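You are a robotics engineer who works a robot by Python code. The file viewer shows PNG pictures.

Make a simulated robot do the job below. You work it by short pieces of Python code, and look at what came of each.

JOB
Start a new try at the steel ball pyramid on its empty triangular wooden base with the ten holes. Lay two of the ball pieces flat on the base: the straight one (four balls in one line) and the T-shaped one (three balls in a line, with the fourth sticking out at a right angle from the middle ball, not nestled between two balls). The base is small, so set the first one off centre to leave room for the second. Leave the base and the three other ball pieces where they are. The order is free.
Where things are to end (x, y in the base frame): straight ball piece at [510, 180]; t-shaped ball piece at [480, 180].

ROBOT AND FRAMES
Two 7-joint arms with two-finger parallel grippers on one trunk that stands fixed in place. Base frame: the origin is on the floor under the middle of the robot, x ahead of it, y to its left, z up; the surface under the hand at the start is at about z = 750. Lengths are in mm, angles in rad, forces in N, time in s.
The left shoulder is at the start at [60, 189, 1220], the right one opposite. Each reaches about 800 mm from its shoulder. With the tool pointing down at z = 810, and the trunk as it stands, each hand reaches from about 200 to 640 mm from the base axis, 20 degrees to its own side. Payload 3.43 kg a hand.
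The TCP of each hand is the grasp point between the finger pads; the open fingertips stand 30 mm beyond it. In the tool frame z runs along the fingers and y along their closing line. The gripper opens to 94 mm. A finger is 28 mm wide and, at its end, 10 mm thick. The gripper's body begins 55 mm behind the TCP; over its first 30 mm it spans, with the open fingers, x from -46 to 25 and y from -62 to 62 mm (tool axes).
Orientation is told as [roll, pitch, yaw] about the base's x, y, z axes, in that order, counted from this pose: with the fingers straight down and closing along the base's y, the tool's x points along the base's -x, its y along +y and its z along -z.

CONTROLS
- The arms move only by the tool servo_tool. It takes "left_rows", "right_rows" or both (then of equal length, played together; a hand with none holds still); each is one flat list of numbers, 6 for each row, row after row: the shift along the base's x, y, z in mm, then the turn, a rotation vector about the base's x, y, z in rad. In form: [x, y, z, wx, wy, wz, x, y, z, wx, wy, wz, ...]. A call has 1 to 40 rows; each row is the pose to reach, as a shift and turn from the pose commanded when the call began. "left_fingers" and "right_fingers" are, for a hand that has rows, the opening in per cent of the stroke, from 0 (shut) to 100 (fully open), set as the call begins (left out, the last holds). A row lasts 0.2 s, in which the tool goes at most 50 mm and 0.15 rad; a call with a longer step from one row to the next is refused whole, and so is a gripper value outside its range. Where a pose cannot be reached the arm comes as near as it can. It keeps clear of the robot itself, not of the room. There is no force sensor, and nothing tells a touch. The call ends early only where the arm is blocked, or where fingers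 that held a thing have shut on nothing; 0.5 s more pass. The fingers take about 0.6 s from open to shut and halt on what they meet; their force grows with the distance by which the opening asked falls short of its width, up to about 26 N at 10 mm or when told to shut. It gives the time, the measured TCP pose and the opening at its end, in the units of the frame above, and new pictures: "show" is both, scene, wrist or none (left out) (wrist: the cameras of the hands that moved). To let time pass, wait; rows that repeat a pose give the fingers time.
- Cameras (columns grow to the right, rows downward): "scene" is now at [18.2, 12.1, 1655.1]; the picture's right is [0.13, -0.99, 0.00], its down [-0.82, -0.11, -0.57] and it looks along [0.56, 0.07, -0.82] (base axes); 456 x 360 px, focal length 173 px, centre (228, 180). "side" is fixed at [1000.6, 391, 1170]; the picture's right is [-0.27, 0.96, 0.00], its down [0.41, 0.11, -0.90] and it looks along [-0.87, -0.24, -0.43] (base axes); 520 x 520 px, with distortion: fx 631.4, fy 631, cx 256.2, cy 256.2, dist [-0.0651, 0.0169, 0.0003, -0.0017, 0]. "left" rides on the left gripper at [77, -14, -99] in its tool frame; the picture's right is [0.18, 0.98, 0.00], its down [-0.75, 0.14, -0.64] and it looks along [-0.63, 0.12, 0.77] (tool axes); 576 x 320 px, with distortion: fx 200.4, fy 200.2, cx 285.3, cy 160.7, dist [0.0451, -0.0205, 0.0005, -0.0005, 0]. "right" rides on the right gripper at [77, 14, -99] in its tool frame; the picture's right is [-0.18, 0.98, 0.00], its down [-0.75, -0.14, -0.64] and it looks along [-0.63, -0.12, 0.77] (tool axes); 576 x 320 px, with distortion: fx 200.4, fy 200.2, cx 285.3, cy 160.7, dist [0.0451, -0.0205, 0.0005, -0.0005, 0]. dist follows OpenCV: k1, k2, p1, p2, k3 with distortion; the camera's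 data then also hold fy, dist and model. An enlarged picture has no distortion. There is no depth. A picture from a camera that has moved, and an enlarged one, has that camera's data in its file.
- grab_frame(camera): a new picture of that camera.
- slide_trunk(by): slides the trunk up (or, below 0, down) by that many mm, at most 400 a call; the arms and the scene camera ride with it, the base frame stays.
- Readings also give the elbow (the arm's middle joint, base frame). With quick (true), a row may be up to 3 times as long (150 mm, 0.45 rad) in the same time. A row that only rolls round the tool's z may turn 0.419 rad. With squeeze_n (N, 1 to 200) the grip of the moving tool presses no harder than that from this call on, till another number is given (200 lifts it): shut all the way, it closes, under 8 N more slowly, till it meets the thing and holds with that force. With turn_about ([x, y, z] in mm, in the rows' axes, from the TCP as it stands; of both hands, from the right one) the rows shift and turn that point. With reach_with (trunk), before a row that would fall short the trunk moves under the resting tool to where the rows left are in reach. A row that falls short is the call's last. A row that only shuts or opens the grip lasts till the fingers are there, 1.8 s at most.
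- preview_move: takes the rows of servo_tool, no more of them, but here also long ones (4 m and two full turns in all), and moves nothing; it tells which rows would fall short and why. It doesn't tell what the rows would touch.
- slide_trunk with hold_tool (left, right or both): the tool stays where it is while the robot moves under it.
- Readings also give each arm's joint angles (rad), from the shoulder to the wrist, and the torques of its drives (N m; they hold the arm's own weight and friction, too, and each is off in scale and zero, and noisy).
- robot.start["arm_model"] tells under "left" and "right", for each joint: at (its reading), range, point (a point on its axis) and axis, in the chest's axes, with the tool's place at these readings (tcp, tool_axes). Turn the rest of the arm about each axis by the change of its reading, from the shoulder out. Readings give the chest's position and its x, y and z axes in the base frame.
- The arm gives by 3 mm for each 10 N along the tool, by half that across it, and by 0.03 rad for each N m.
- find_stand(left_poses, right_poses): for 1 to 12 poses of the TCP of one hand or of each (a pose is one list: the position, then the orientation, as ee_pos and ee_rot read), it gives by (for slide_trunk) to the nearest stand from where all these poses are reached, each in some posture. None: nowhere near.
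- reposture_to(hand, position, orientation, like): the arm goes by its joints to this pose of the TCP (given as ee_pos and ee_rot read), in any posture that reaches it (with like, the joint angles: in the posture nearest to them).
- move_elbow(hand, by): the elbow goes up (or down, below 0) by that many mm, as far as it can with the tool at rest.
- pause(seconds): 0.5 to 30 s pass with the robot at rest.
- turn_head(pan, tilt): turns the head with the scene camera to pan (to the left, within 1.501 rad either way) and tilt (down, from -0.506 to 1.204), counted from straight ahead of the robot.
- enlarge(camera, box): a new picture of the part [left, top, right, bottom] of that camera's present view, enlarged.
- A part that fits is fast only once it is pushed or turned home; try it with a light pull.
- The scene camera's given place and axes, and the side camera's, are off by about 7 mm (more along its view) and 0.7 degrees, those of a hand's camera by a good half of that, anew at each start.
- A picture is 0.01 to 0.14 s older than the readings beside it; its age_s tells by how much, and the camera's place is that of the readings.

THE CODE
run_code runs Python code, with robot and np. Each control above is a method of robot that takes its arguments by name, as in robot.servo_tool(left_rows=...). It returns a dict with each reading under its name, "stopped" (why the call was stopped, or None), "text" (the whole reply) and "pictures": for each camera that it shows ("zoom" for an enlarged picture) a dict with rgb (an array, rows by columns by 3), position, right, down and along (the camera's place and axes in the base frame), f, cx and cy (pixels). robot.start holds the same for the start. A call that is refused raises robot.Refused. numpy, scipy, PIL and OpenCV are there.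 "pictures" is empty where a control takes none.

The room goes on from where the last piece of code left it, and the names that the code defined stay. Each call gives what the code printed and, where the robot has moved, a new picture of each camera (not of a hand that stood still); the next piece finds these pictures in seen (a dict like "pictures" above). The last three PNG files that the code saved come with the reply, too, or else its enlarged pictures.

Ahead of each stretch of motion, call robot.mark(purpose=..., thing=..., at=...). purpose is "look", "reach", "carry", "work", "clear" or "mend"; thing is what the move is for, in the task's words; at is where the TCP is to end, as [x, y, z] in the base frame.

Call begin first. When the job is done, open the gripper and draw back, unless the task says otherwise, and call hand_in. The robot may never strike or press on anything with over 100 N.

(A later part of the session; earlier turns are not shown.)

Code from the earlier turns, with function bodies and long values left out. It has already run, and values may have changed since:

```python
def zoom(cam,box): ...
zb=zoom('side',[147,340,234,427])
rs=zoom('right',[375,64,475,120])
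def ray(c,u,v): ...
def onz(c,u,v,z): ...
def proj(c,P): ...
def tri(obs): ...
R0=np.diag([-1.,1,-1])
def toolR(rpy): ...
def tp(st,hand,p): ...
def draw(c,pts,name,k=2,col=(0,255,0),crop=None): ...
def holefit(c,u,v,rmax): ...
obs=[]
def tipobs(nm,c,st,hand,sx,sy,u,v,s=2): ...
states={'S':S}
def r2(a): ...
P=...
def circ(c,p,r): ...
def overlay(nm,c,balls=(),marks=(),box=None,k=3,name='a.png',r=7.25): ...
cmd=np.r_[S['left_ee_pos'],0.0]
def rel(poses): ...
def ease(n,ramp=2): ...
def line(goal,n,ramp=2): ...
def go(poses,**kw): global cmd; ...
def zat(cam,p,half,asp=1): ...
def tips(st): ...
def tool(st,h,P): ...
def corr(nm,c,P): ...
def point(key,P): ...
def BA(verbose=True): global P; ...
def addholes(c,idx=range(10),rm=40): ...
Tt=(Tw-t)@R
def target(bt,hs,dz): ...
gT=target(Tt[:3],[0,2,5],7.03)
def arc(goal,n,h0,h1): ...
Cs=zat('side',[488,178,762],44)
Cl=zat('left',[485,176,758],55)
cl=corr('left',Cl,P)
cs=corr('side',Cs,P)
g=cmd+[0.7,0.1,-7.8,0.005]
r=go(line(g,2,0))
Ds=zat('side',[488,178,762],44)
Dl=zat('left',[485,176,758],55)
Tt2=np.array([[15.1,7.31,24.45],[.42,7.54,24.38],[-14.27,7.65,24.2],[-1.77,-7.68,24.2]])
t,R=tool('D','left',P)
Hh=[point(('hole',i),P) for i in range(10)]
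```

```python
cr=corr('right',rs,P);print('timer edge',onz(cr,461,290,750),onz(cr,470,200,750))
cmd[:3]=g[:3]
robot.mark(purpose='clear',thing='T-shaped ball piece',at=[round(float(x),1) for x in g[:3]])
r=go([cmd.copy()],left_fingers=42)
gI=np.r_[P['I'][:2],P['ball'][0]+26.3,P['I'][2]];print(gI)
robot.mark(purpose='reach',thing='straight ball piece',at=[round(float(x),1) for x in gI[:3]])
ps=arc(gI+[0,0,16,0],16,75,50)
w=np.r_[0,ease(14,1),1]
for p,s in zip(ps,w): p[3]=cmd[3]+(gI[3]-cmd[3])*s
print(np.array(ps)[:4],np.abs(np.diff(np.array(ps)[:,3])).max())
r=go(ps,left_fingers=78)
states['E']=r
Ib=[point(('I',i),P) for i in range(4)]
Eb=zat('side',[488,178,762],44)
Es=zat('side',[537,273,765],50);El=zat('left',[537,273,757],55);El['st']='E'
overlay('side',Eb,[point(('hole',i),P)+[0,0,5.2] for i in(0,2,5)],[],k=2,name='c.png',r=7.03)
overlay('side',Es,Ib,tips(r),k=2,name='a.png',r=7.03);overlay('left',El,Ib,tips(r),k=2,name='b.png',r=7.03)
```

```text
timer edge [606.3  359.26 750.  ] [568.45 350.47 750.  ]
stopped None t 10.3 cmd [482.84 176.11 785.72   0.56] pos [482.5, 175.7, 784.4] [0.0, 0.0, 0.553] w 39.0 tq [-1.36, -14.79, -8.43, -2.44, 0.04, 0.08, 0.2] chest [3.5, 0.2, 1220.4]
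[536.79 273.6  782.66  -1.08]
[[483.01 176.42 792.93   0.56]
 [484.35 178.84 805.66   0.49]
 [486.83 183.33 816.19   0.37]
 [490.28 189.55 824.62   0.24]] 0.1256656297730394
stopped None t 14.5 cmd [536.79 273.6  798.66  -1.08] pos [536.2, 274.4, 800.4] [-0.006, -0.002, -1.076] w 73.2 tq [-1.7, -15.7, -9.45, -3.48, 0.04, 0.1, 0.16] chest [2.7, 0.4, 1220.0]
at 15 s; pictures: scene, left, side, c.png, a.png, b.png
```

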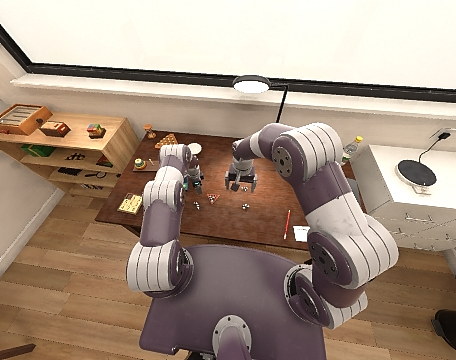

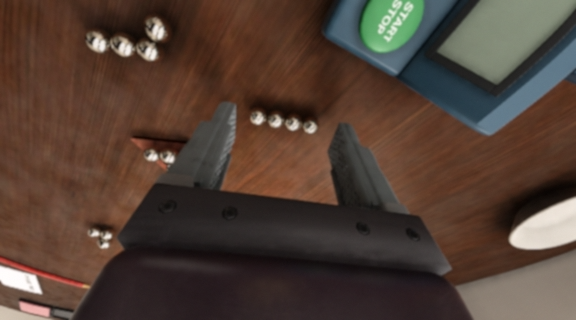

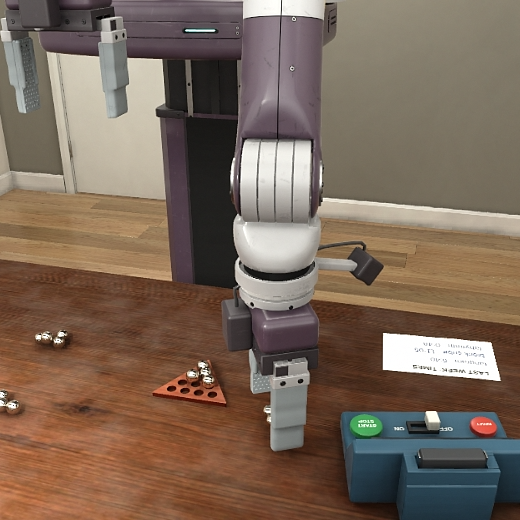

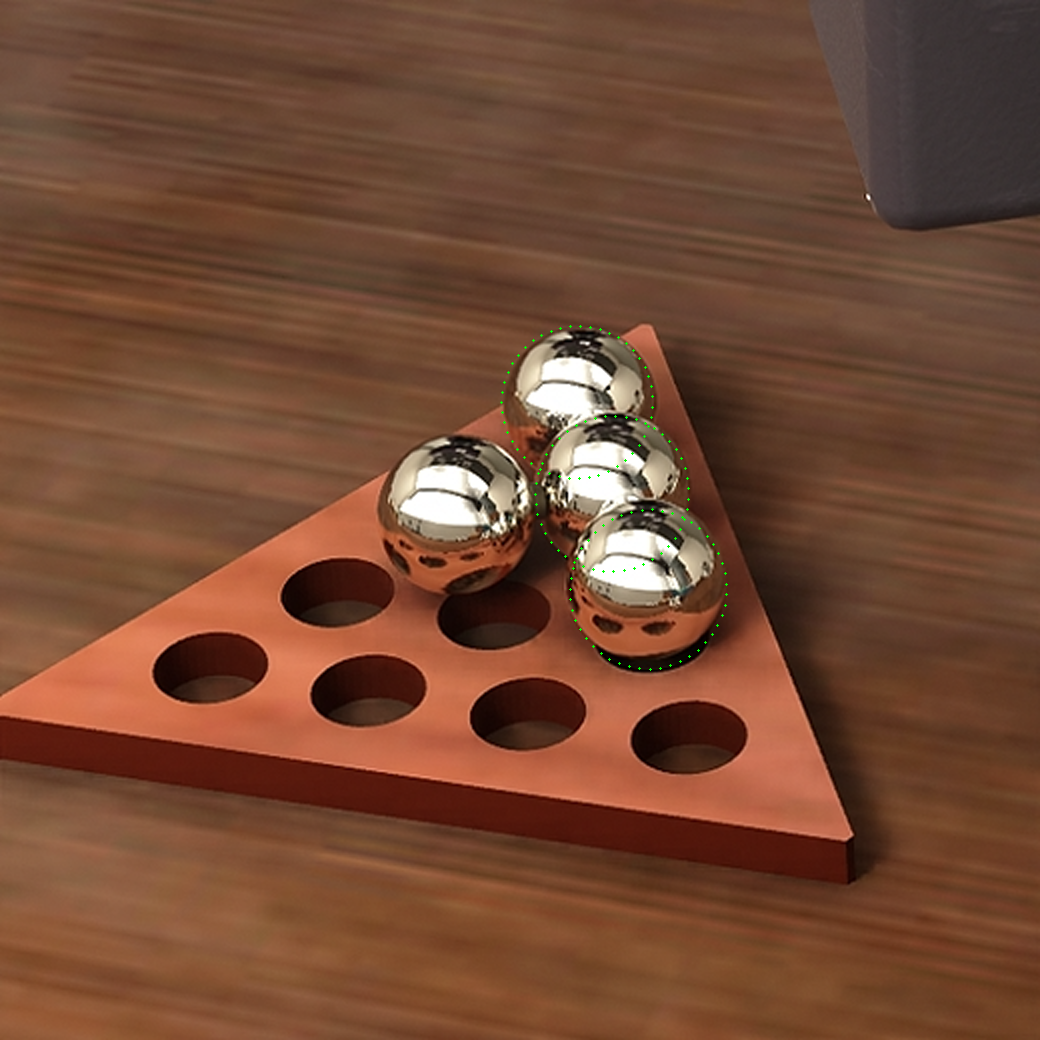

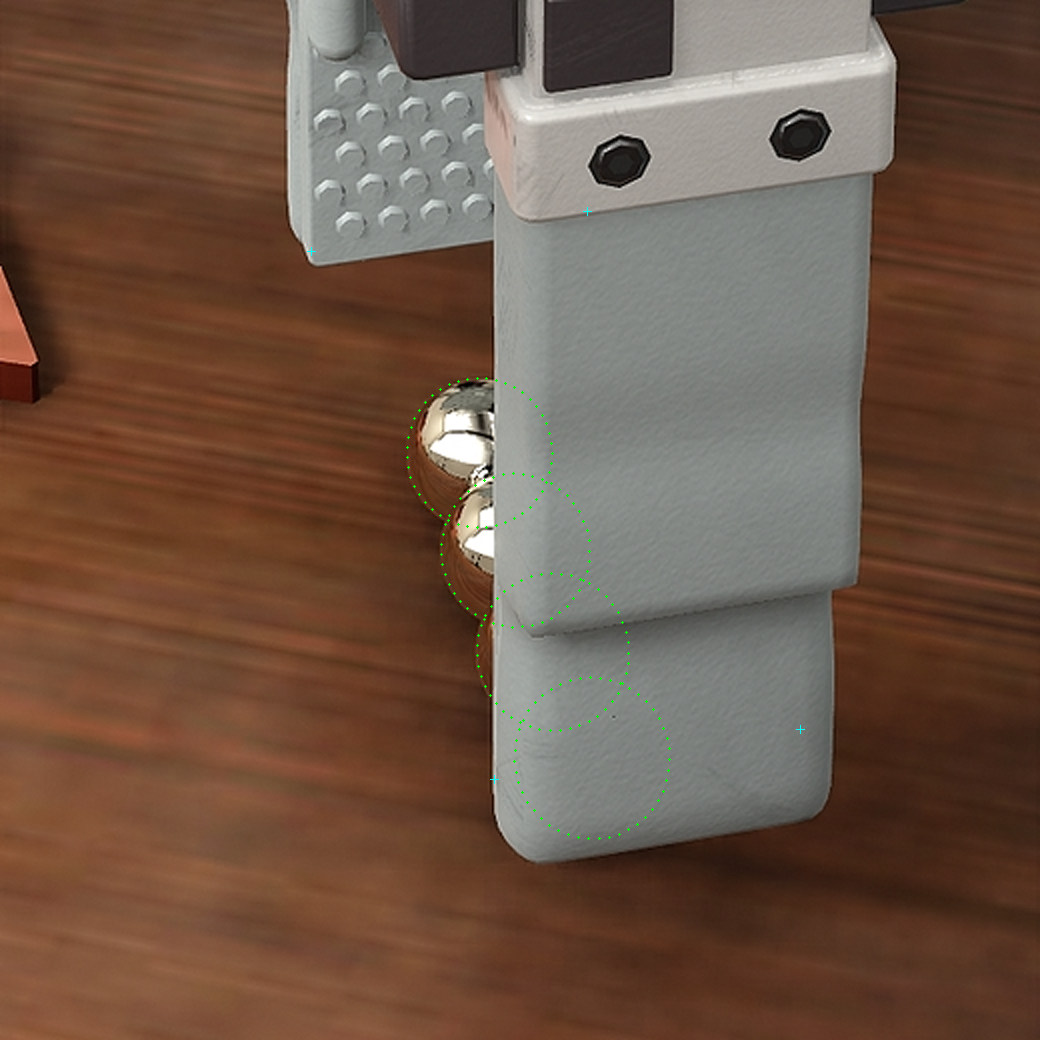

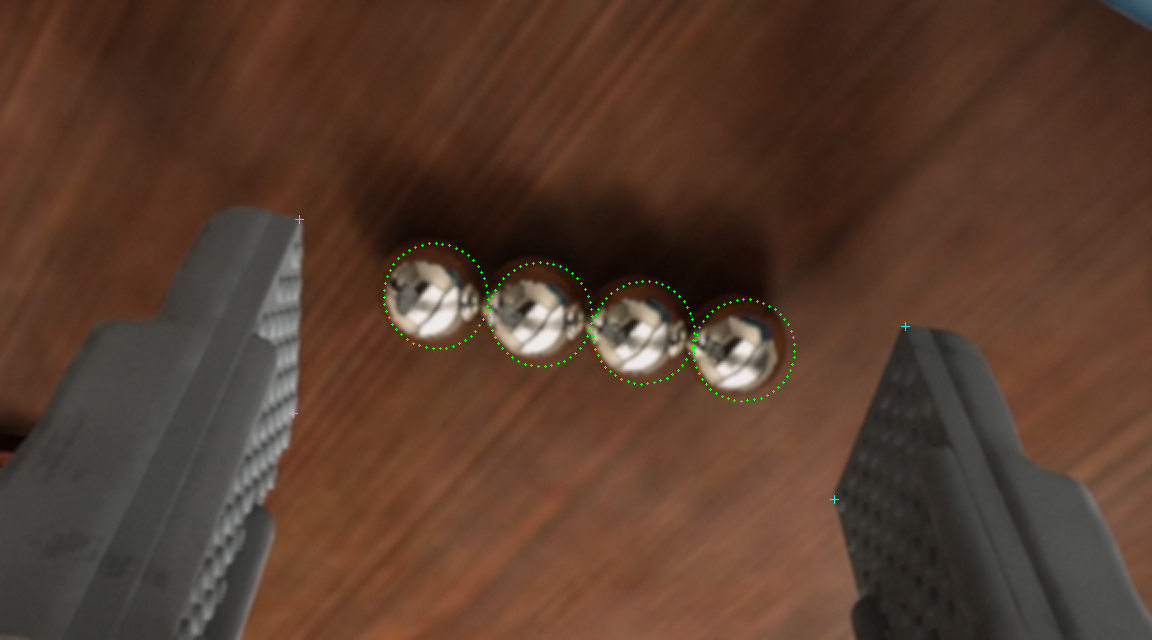

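```python
for i,(u,v) in enumerate([(430,291),(535,310),(637,328),(738,346)]): obs.append(('left',El,('I',i),u/2,v/2,1.2))
tipobs('side',Es,'E','left',-1,-1,312/2,265/2)
BA(False)
t,R=tool('E','left',P);gI=np.r_[P['I'][:2],P['ball'][0]+25.8,P['I'][2]];print(t,cmd,gI)
cmd[:3]=t
robot.mark(purpose='reach',thing='straight ball piece',at=[round(float(x),1) for x in gI[:3]])
r=go(line(gI,3,1))
states['F']=r
Ib=[point(('I',i),P) for i in range(4)]
Fs=zat('side',[537,273,760],50);Fl=zat('left',[537,273,757],55);Fl['st']='F'
overlay('side',Fs,Ib,tips(r),k=2,name='a.png',r=7.03);overlay('left',Fl,Ib,tips(r),k=2,name='b.png',r=7.03)
```

```text
[536.88 274.38 800.13] [536.79 273.6  798.66  -1.08] [536.43 273.64 782.28  -1.08]
stopped None t 15.6 cmd [536.43 273.64 782.28  -1.08] pos [536.5, 273.7, 782.1] [-0.007, -0.001, -1.075] w 73.2 tq [-1.33, -15.49, -9.35, -4.27, 0.09, 0.09, 0.15] chest [2.6, 0.4, 1220.0]
at 16 s; pictures: scene, left, side, a.png, b.png
```

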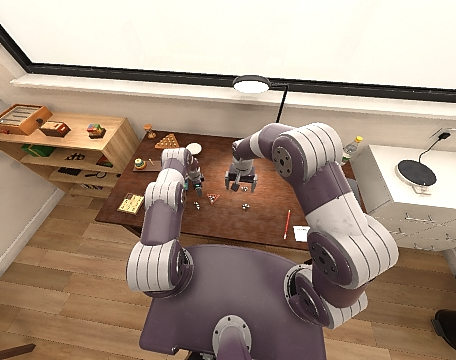

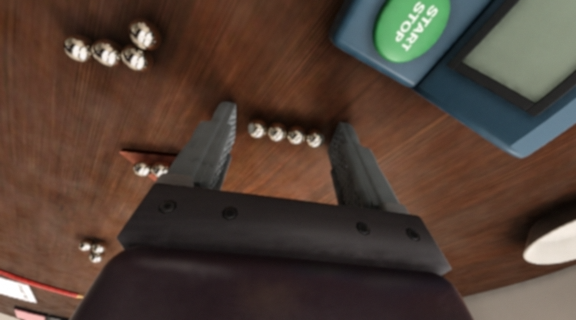

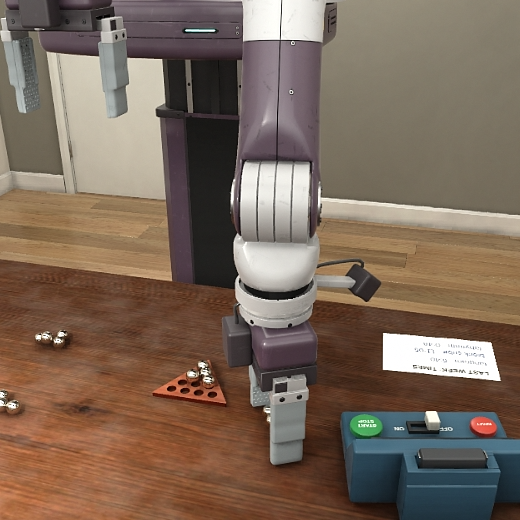

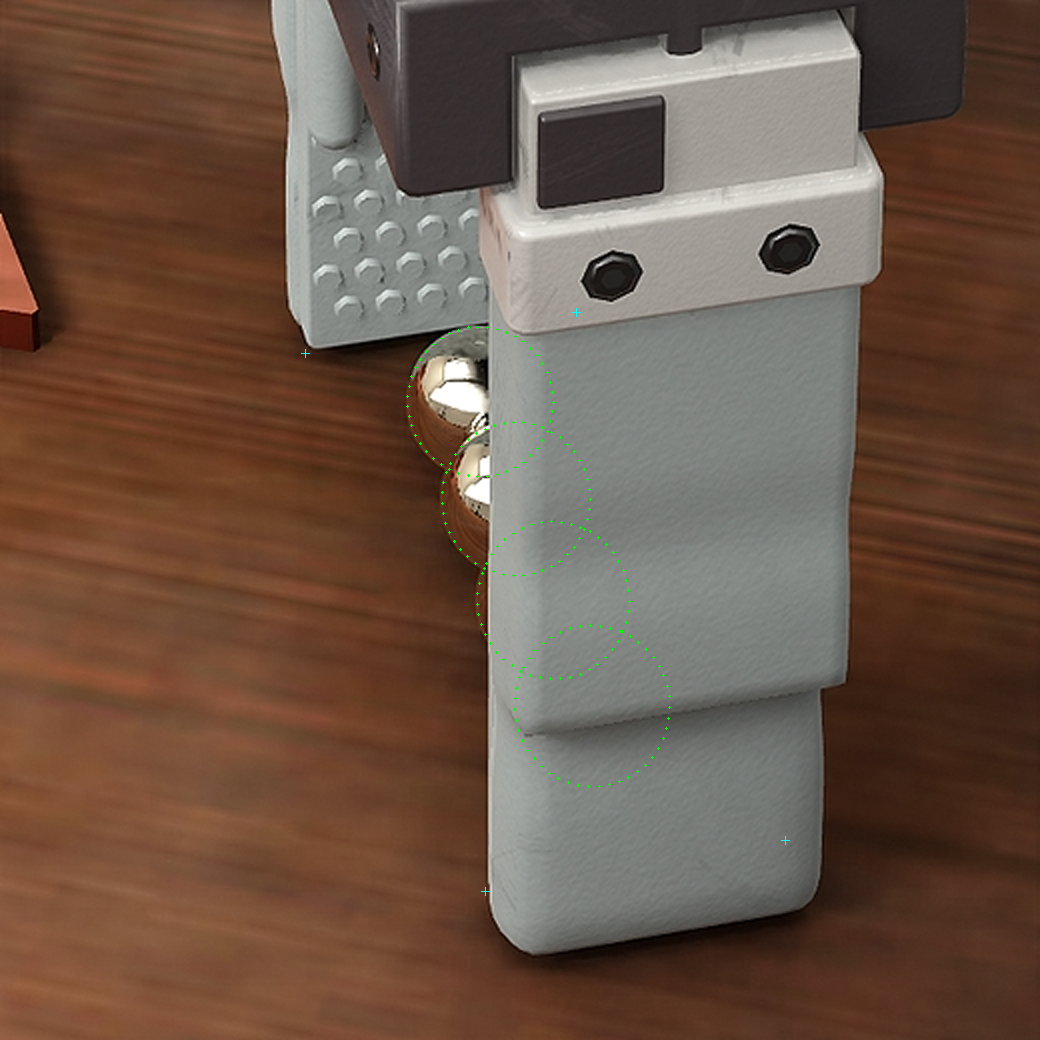

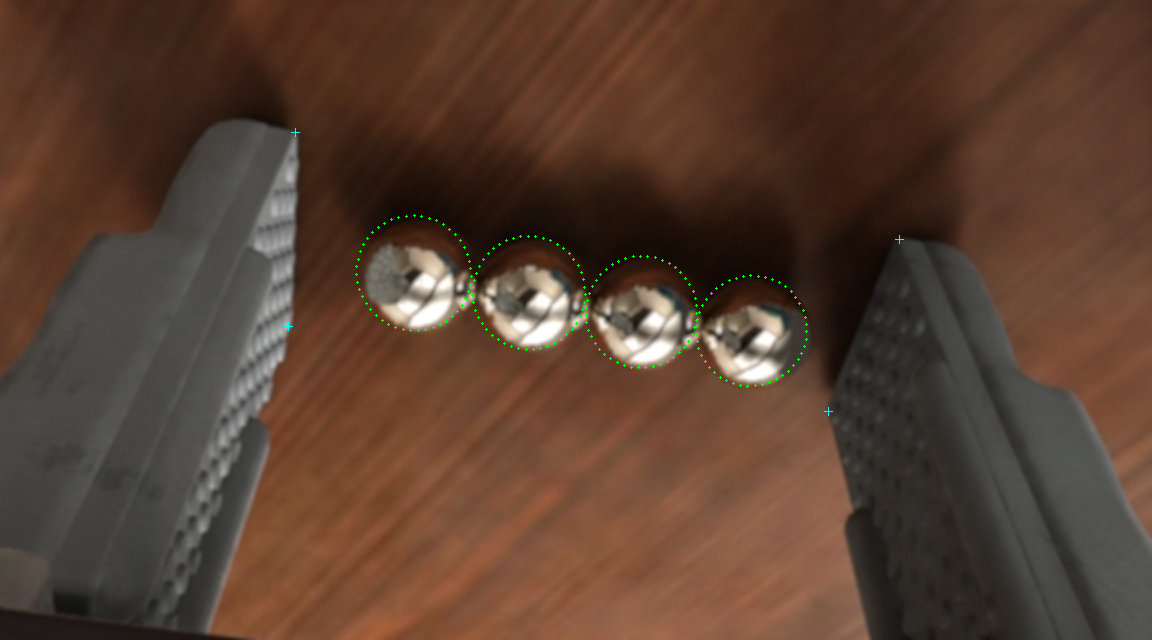

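```python
r=go([cmd.copy()],left_fingers=0,squeeze_n=15)
states['G']=r
Gs=zat('side',[537,273,760],50);Gl=zat('left',[537,273,757],40);Gl['st']='G'
overlay('side',Gs,Ib,tips(r),k=2,name='a.png',r=7.03);overlay('left',Gl,Ib,tips(r),k=2,name='b.png',r=7.03)
```

```text
stopped None t 16.5 cmd [536.43 273.64 782.28  -1.08] pos [537.0, 273.3, 781.8] [-0.005, 0.0, -1.074] w 56.1 tq [-1.18, -15.55, -9.54, -4.09, 0.13, 0.22, 0.14] chest [2.7, 0.4, 1220.0]
at 17 s; pictures: scene, left, side, a.png, b.png
```

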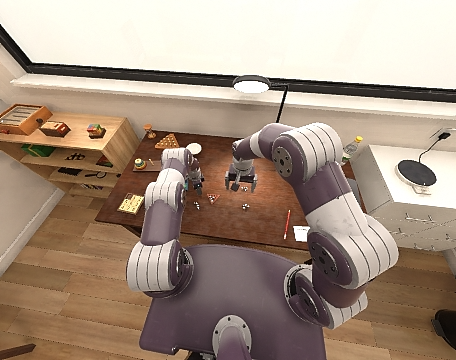

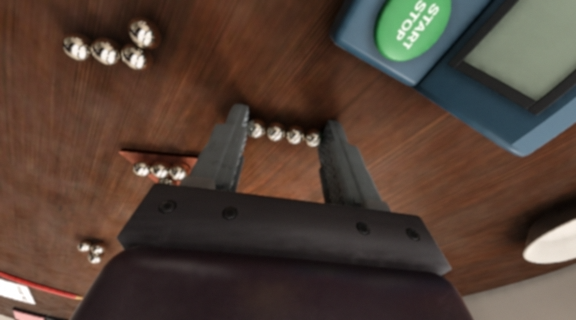

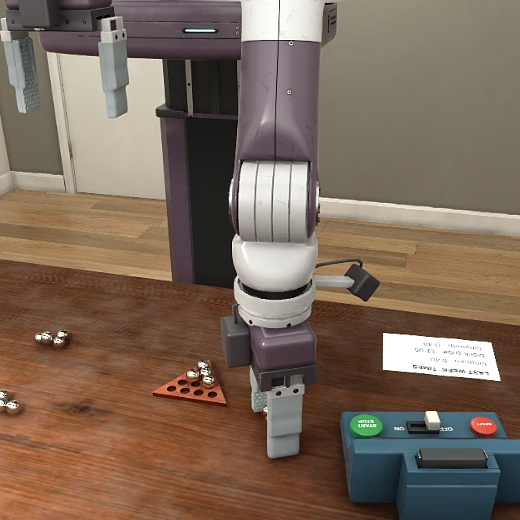

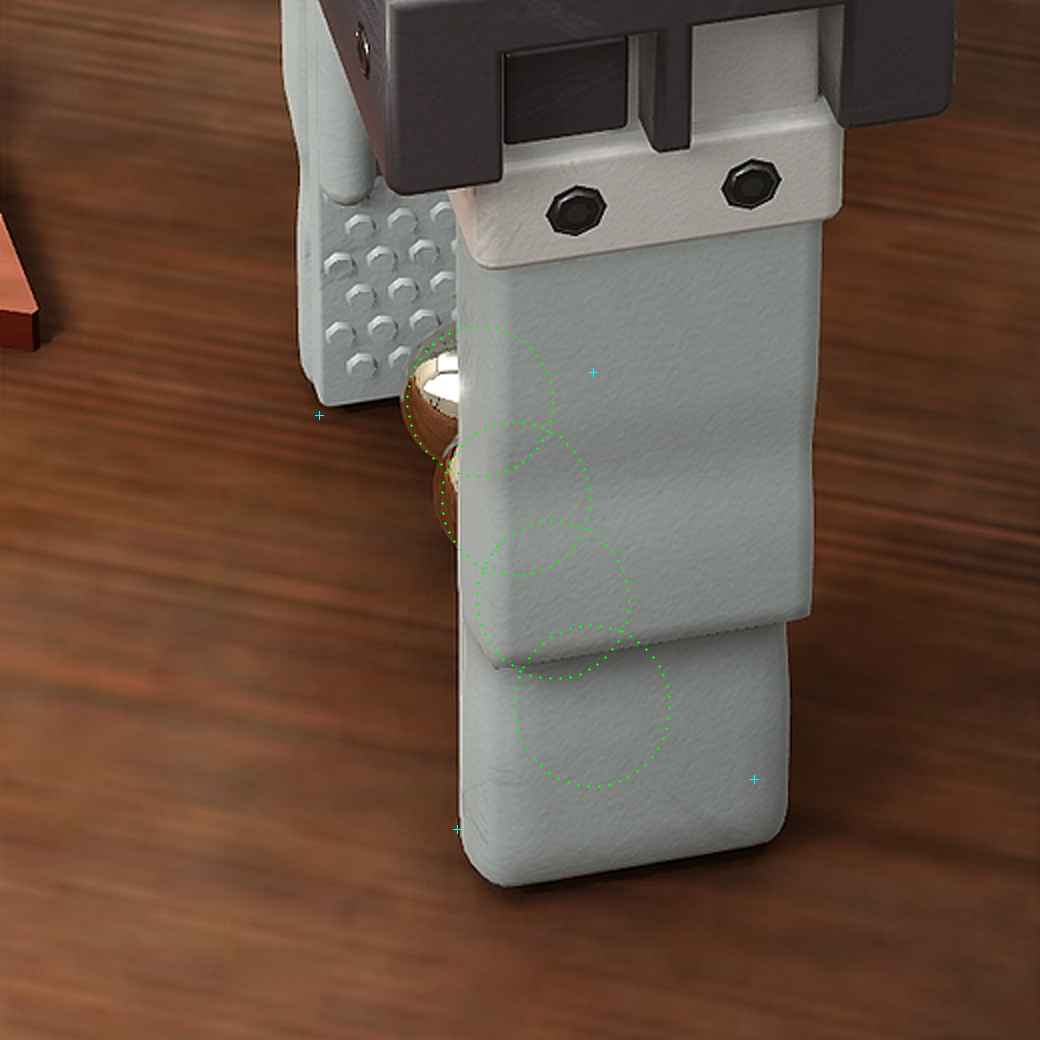

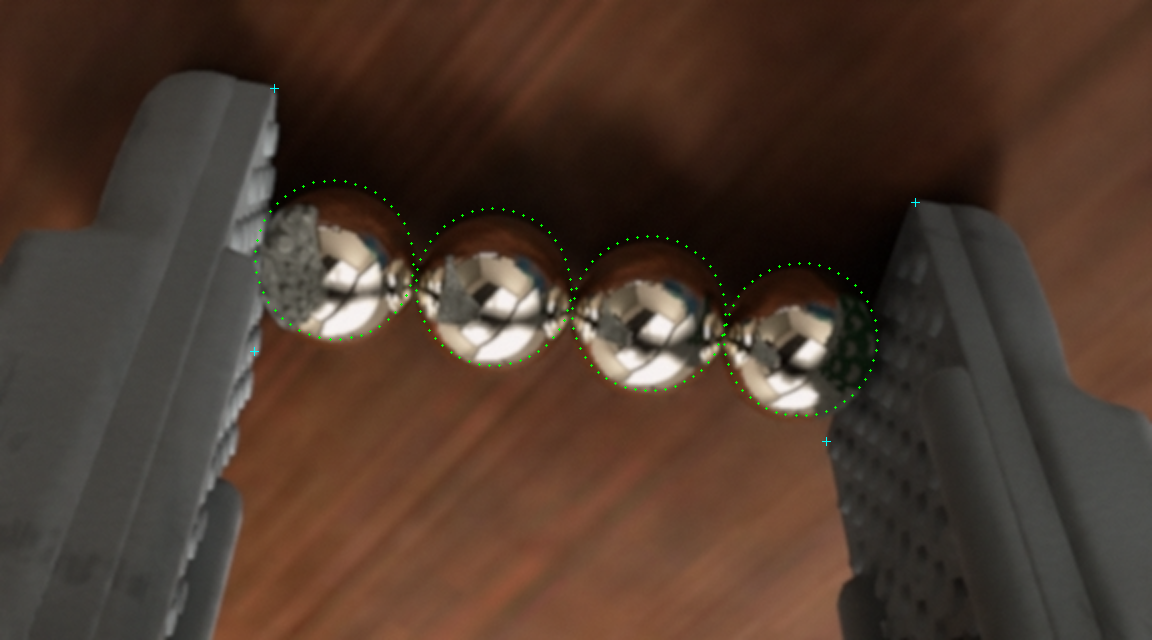

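```python
t,R=tool('G','left',P);cc=corr('left',Gl,P)
Iw=np.array([onz(cc,u/2,v/2,t[2]-25.8) for u,v in[(334,265),(494,292),(649,319),(800,345)]]);It=(Iw-t)@R;print(It)
gS=target(It,[6,7,8,9],5.9);print(gS)
ps=arc(gS+[0.5,0,12,0],12,55,40)
for p,s in zip(ps,np.r_[0,ease(10,1),1]): p[3]=cmd[3]+(gS[3]-cmd[3])*s
Tn=np.array([point(('hole',i),P)+[0,0,5.7] for i in(0,2,5)]+[[488.3,170.6,761]])
for p in ps:
    Rr=toolR([0,0,p[3]]);q=(Tn-p[:3])@Rr
    d=np.linalg.norm(np.c_[np.maximum(abs(q[:,0])-14,0),np.maximum(abs(abs(q[:,1])-33.5)-5.5,0),np.maximum(q[:,2]-30,0)],axis=1).min()-7
    d2=np.linalg.norm(q[:,None]-It[None],axis=2).min()-14
    print(p,round(d,1),round(d2,1));assert min(d,d2)>4
robot.mark(purpose='carry',thing='straight ball piece',at=[round(float(x),1) for x in gS[:3]])
r=go(ps)
states['H']=r
Hs_=zat('side',[497,177,765],46);Hl_=zat('left',[500,176,760],50);Hl_['st']='H'
t,R=tool('H','left',P);Hh=[point(('hole',i),P) for i in range(10)]
overlay('side',Hs_,t+It@R.T,tips(r),k=2,name='a.png',r=7.03);overlay('left',Hl_,t+It@R.T,Hh,k=2,name='b.png',r=7.03)
```

```text
[[ -0.22 -21.83  25.91]
 [ -0.23  -7.19  25.84]
 [ -0.33   7.34  25.76]
 [ -0.4   21.81  25.69]]
[504.12 175.92 785.88   0.05]
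[536.23 273.06 789.45  -1.08] 47.8 62.9
[534.81 268.69 801.78  -1.01] 43.8 59.1
[532.24 260.8  811.51  -0.89] 38.7 52.8
[528.82 250.26 818.7   -0.76] 35.0 45.6
[524.81 237.96 823.41  -0.64] 31.8 38.5
[520.52 224.78 825.71  -0.51] 29.3 32.9
[516.24 211.61 825.64  -0.39] 28.8 29.5
[512.23 199.31 823.29  -0.26] 25.3 27.5
[508.81 188.77 818.7   -0.14] 21.9 22.5
[506.24 180.88 811.94  -0.01] 20.5 16.8
[504.82 176.51 803.08   0.05] 11.9 9.3
[504.62 175.92 797.88   0.05] 8.2 5.5
stopped None t 19.3 cmd [504.62 175.92 797.88   0.05] pos [503.9, 175.3, 798.2] [0.001, -0.001, 0.048] w 55.6 tq [-1.43, -15.38, -8.6, -2.86, 0.07, 0.08, 0.11] chest [2.6, -0.0, 1220.0]
at 19 s; pictures: scene, left, side, a.png, b.png
```

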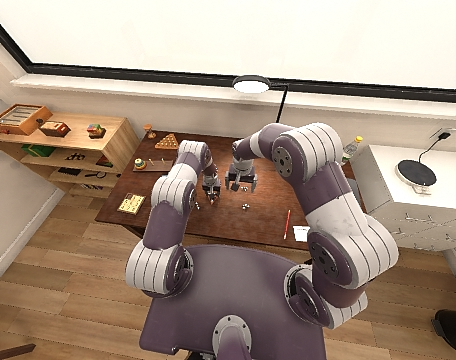

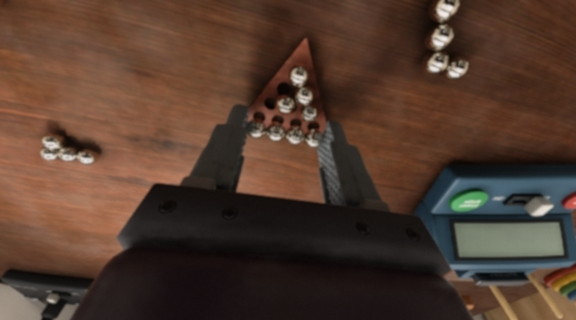

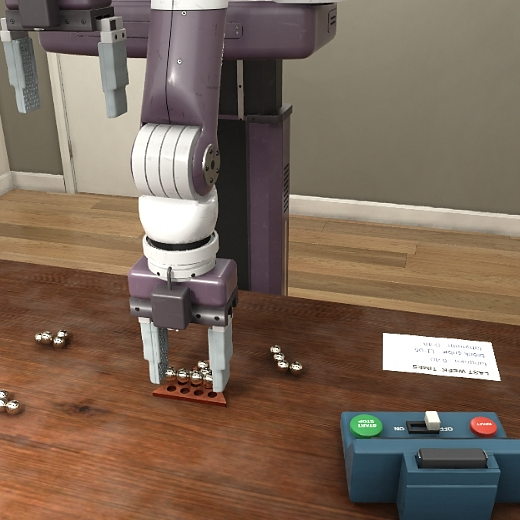

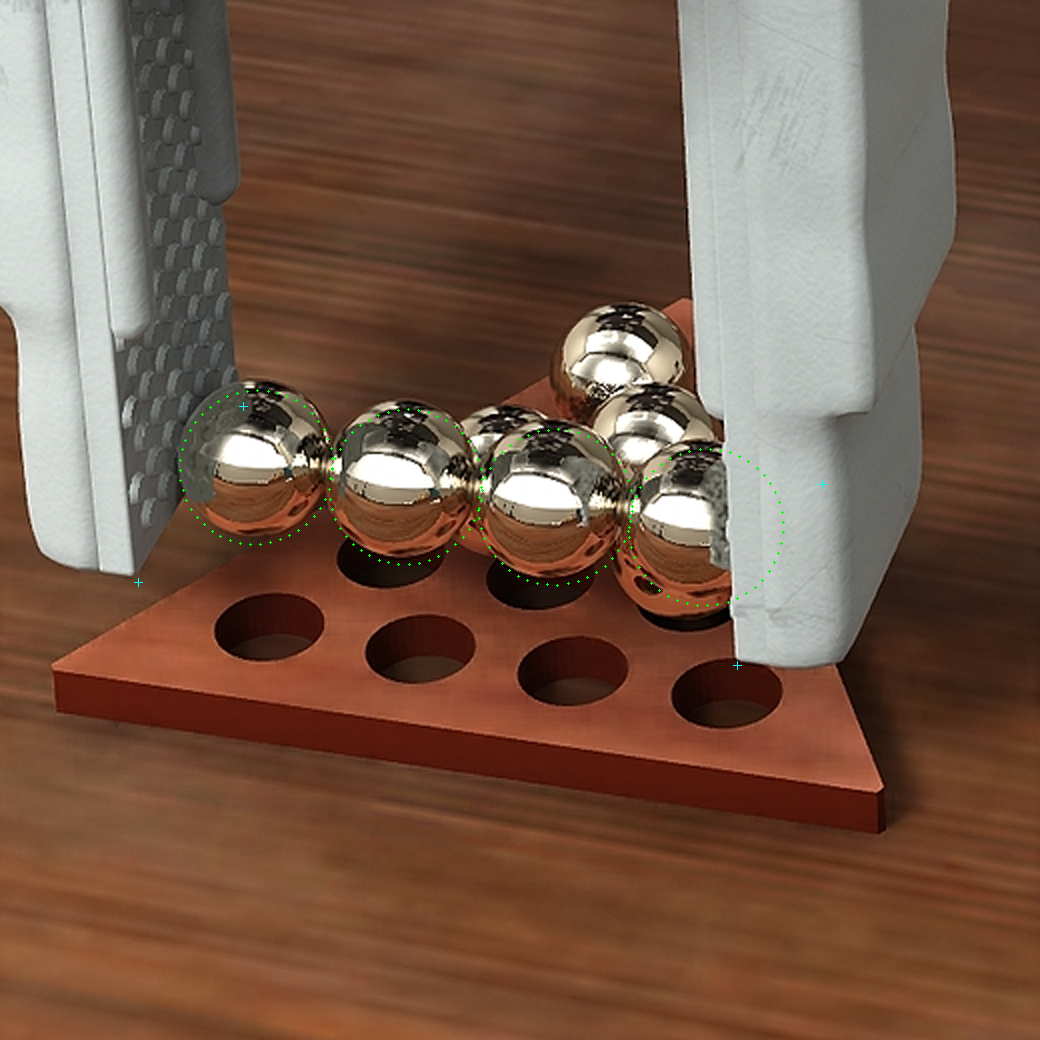

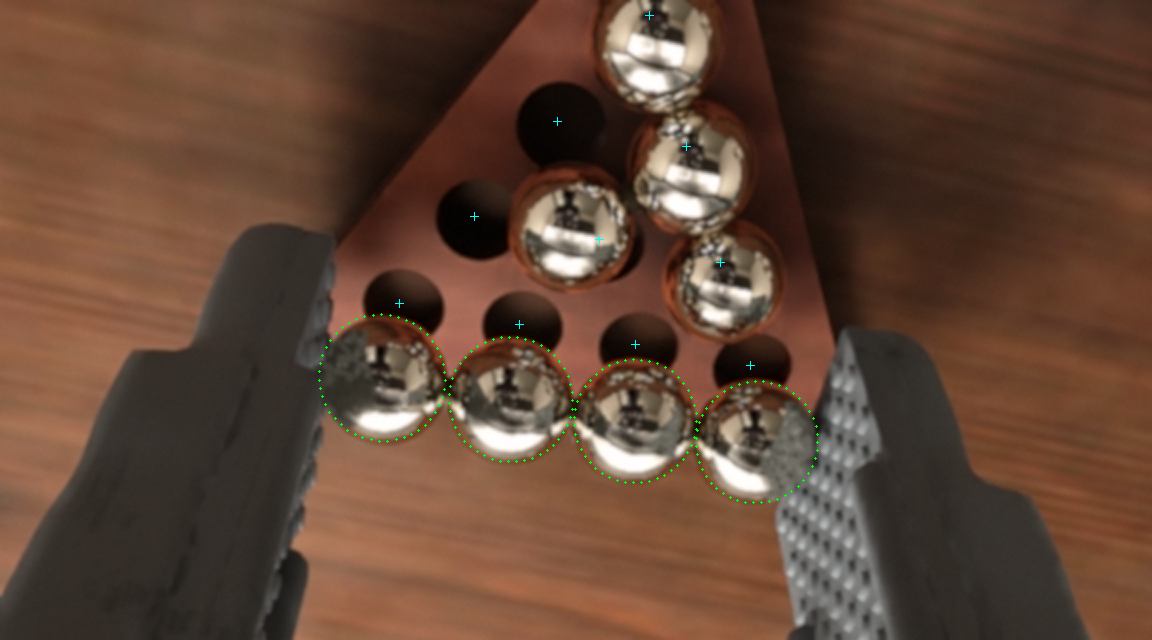

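```python
tipobs('side',Hs_,'H','left',-1,-1,134/2,574/2);tipobs('side',Hs_,'H','left',-1,1,735/2,658/2)
for i,(u,v) in {1:(561,126),3:(478,219),6:(403,306),7:(523,326),8:(639,346),9:(753,366)}.items(): obs.append(('left',Hl_,('hole',i),u/2,v/2,1))
BA(False)
t,R=tool('H','left',P);cl=corr('left',Hl_,P);cs=corr('side',Hs_,P);print(t)
dd=[]
for (a,b,h) in zip([(255,457),(402,478),(552,499)],[(383,377),(511,399),(635,421)],[6,7,8]):
    p,e=tri([(cs,a[0]/2,a[1]/2),(cl,b[0]/2,b[1]/2)]);dd.append(p-point(('hole',h),P));print(p,np.round(e,2),dd[-1],(p-t)@R)
d=(dd[1]+dd[2])/2;sh=np.array([0.5,0,5.9])-d;print(sh)
assert np.abs(sh[:2]).max()<3 and -14.5<sh[2]<-10
cmd[:3]=t;g=cmd+np.r_[sh,0]
robot.mark(purpose='carry',thing='straight ball piece',at=[round(float(x),1) for x in g[:3]])
r=go(line(g,3,0))
states['J']=r
Js=zat('side',[497,177,765],46);Jl=zat('left',[500,176,760],50);Jl['st']='J'
overlay('side',Js,[point(('hole',i),P)+[0,0,5.9] for i in(6,7,8,9)],[],k=2,name='a.png',r=7.03);overlay('left',Jl,[],[],k=2,name='b.png',r=7.03)
```

```text
[503.57 174.84 798.43]
[504.63 153.24 772.72] [0.06 0.06] [-0.89 -0.42 18.59] [ -0.   -21.64  25.69]
[504.08 167.74 772.72] [0.02 0.02] [-0.79 -0.86 18.59] [-0.14 -7.13 25.7 ]
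[503.54 182.27 772.77] [0.03 0.03] [-0.67 -1.28 18.64] [-0.3   7.41 25.67]
[  1.23   1.07 -12.72]
stopped None t 20.4 cmd [504.8  175.9  785.71   0.05] pos [505.7, 173.6, 786.5] [0.002, -0.003, 0.044] w 55.6 tq [-1.33, -13.42, -8.32, -3.08, 0.1, 0.17, 0.14] chest [2.2, 0.4, 1219.1]
at 20 s; pictures: scene, left, side, a.png, b.png
```

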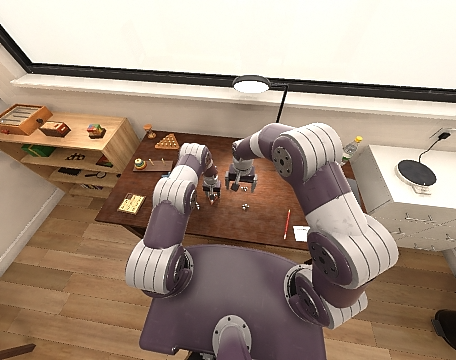

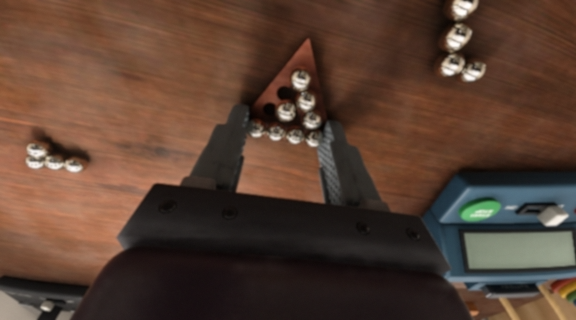

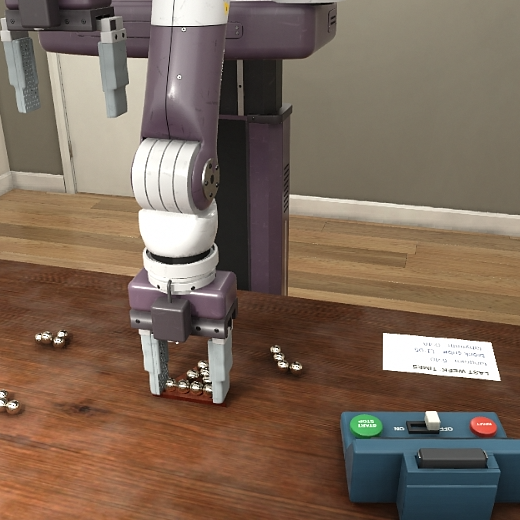

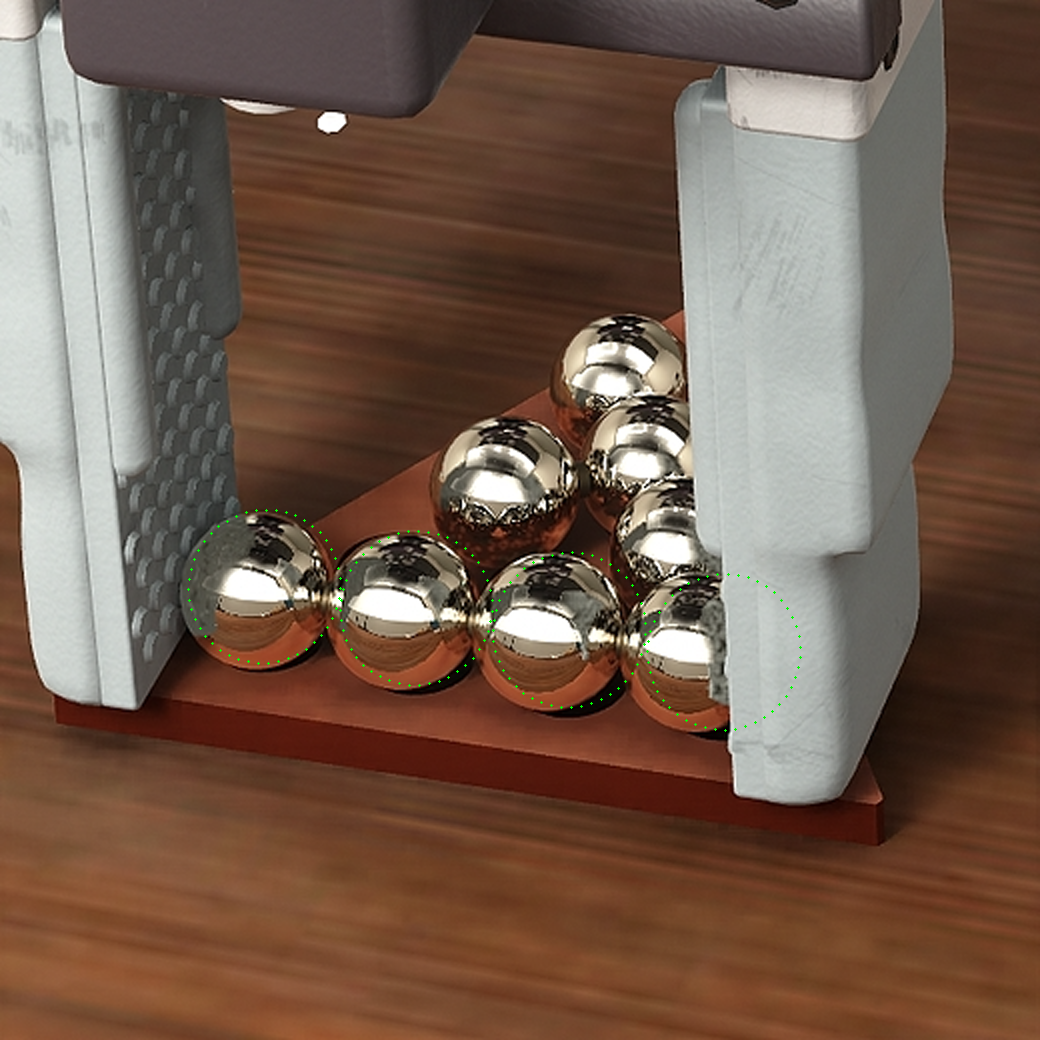

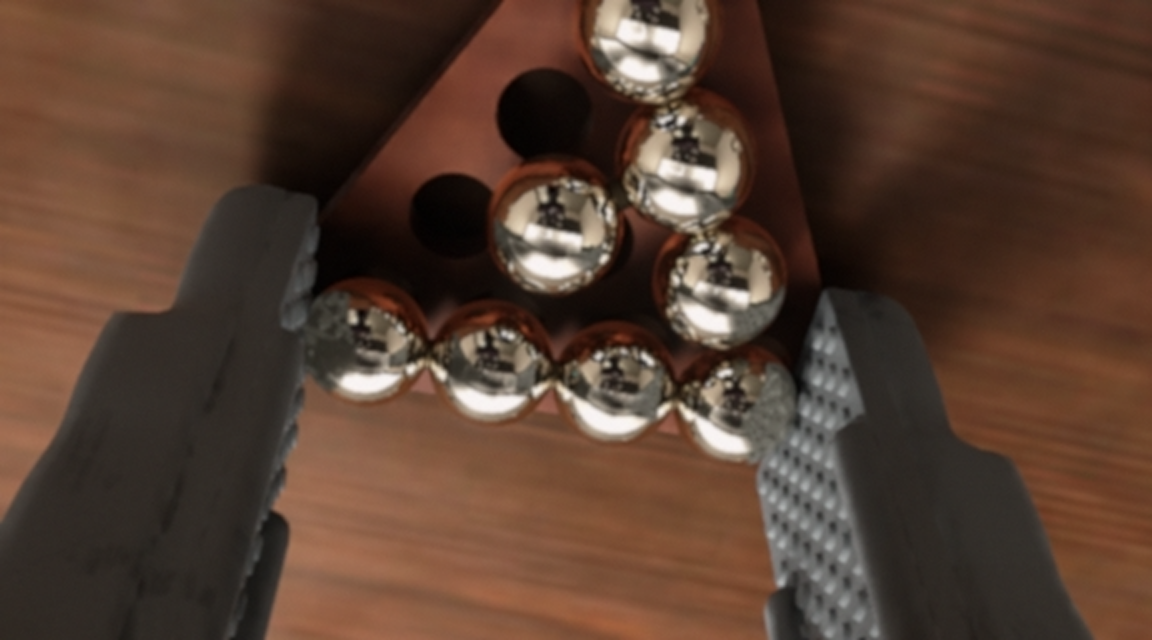

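```python
end=np.array([460,270,910,cmd[3]])
robot.mark(purpose='clear',thing='straight ball piece',at=[460,270,910])
r=go([cmd.copy()],left_fingers=72)
p0=cmd.copy();p1=p0+[0,0,45,0];p2=p0+[0,0,95,0]
ps=[(1-s)**3*p0+3*(1-s)**2*s*p1+3*(1-s)*s*s*p2+s**3*end for s in ease(8,1)]
r=go(ps,left_fingers=100)
states['K']=r
Ks=zat('side',[492,177,760],44);Kl=zat('left',[492,176,758],35);Kl['st']='K';Kc=zoom('scene',[185,170,260,230])
overlay('side',Ks,[],[],k=2,name='a.png');overlay('left',Kl,[],[],k=2,name='b.png');overlay('scene',Kc,[],[],k=2,name='c.png')
```

```text
stopped None t 21.3 cmd [504.8  175.9  785.71   0.05] pos [507.3, 174.5, 785.3] [0.002, -0.001, 0.044] w 67.9 tq [-1.47, -14.64, -8.74, -3.07, 0.14, 0.07, 0.14] chest [2.4, 0.5, 1219.0]
stopped None t 23.5 cmd [460.   270.   910.     0.05] pos [460.7, 272.5, 909.2] [0.0, -0.001, 0.044] w 93.8 tq [-1.83, -12.75, -8.83, -3.41, 0.0, 0.21, 0.15] chest [2.3, 0.7, 1219.1]
at 23 s; pictures: scene, left, side, a.png, b.png, c.png
```

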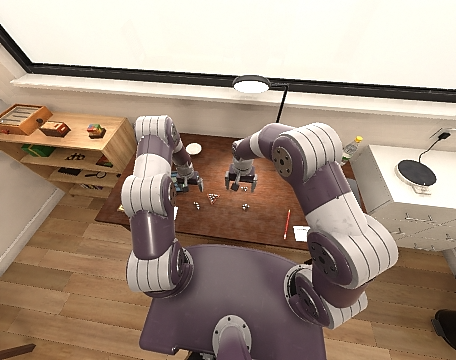

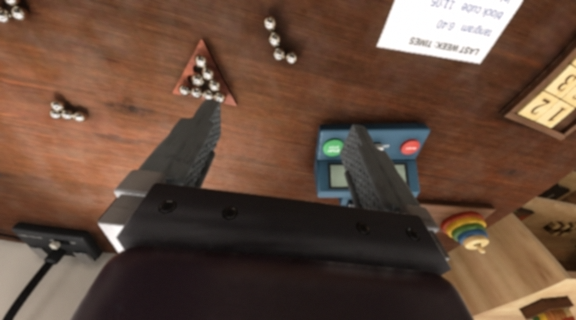

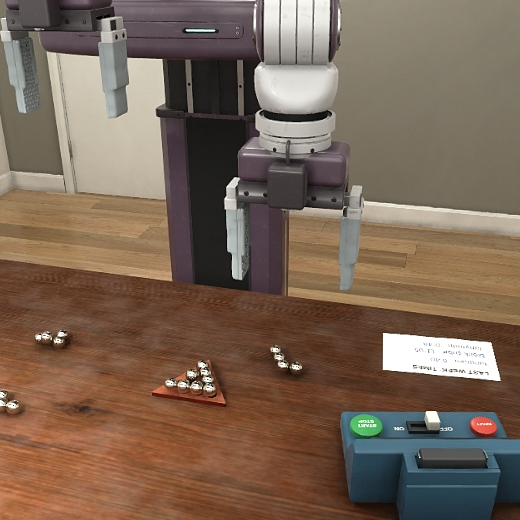

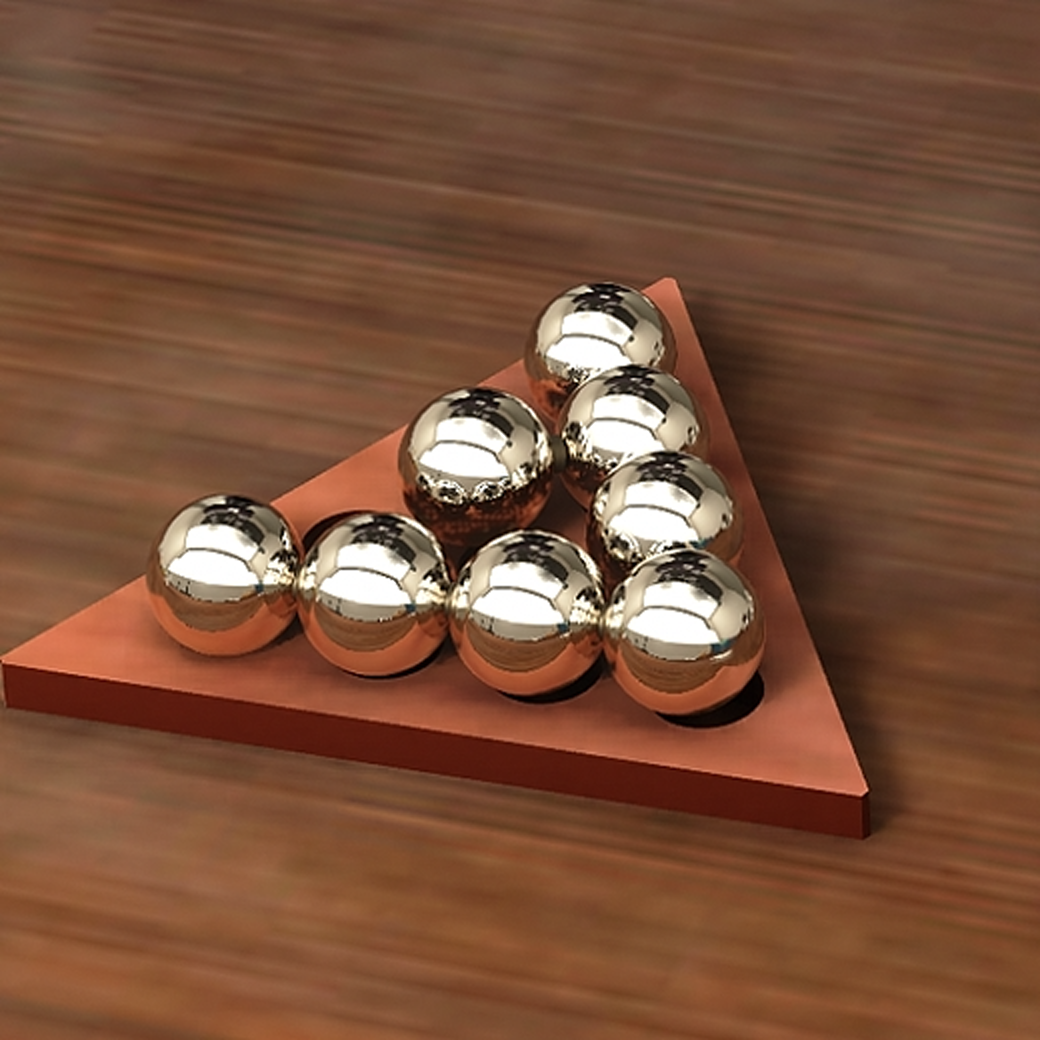

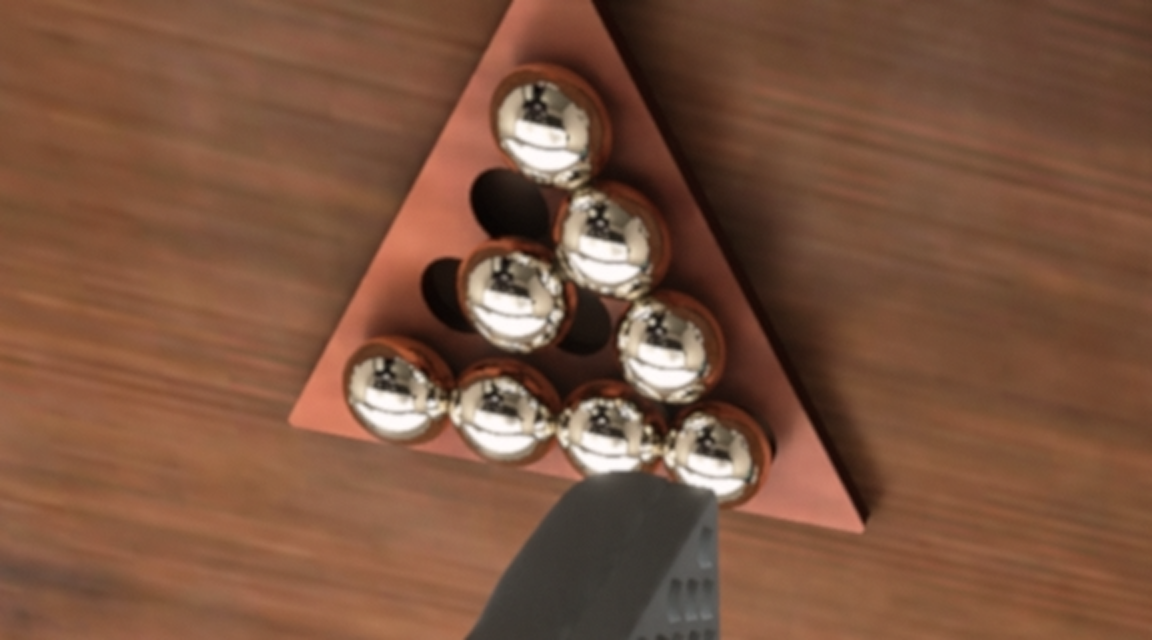

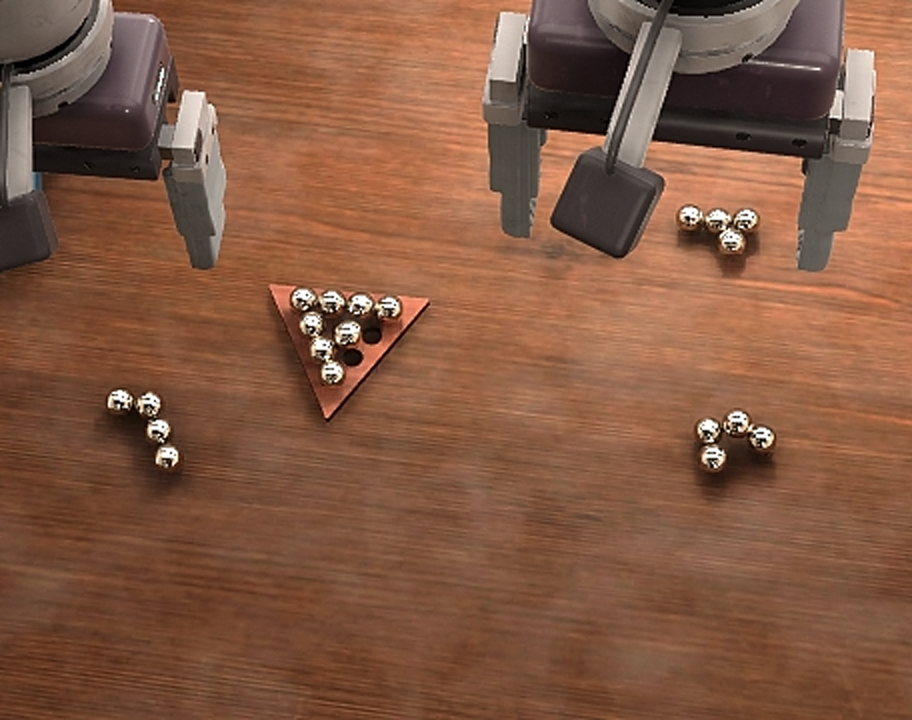

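```python
cl=corr('left',Kl,P);cs=corr('side',Ks,P)
def m(L): return np.array([tri([(cs,a[0]/2,a[1]/2),(cl,b[0]/2,b[1]/2)])[0] for a,b in L])
Tf=m(zip([(601,359),(633,443),(665,530),(476,466)],[(551,126),(614,240),(671,347),(517,294)]))
If=m(zip([(225,575),(375,595),(528,613),(684,632)],[(397,390),(504,411),(612,433),(720,453)]))
print('T',Tf,Tf.mean(0));print('I',If,If.mean(0))
c0=corr('side',zb,P);z=P['base'][3]
for a,b in[((34,312),(3,660)),((470,376),(864,795)),((368,116),(669,277))]:
    print('base corner shift',onz(cs,b[0]/2,b[1]/2,z)-onz(c0,*a,z))
```

```text
T [[465.98 174.76 758.94]
 [478.13 182.44 759.41]
 [490.37 189.98 759.96]
 [487.41 170.6  761.2 ]] [480.47 179.45 759.88]
I [[505.55 153.36 758.92]
 [505.06 167.61 759.18]
 [504.58 182.13 759.7 ]
 [503.91 196.74 760.01]] [504.78 174.96 759.45]
base corner shift [-0.47 -0.67  0.  ]
base corner shift [ 0.65 -0.4  -0.  ]
base corner shift [0.07 0.04 0.  ]
at 23 s; pictures: none, as the robot has not moved
```

Request:
hand_in()

```text
Handed in.
```

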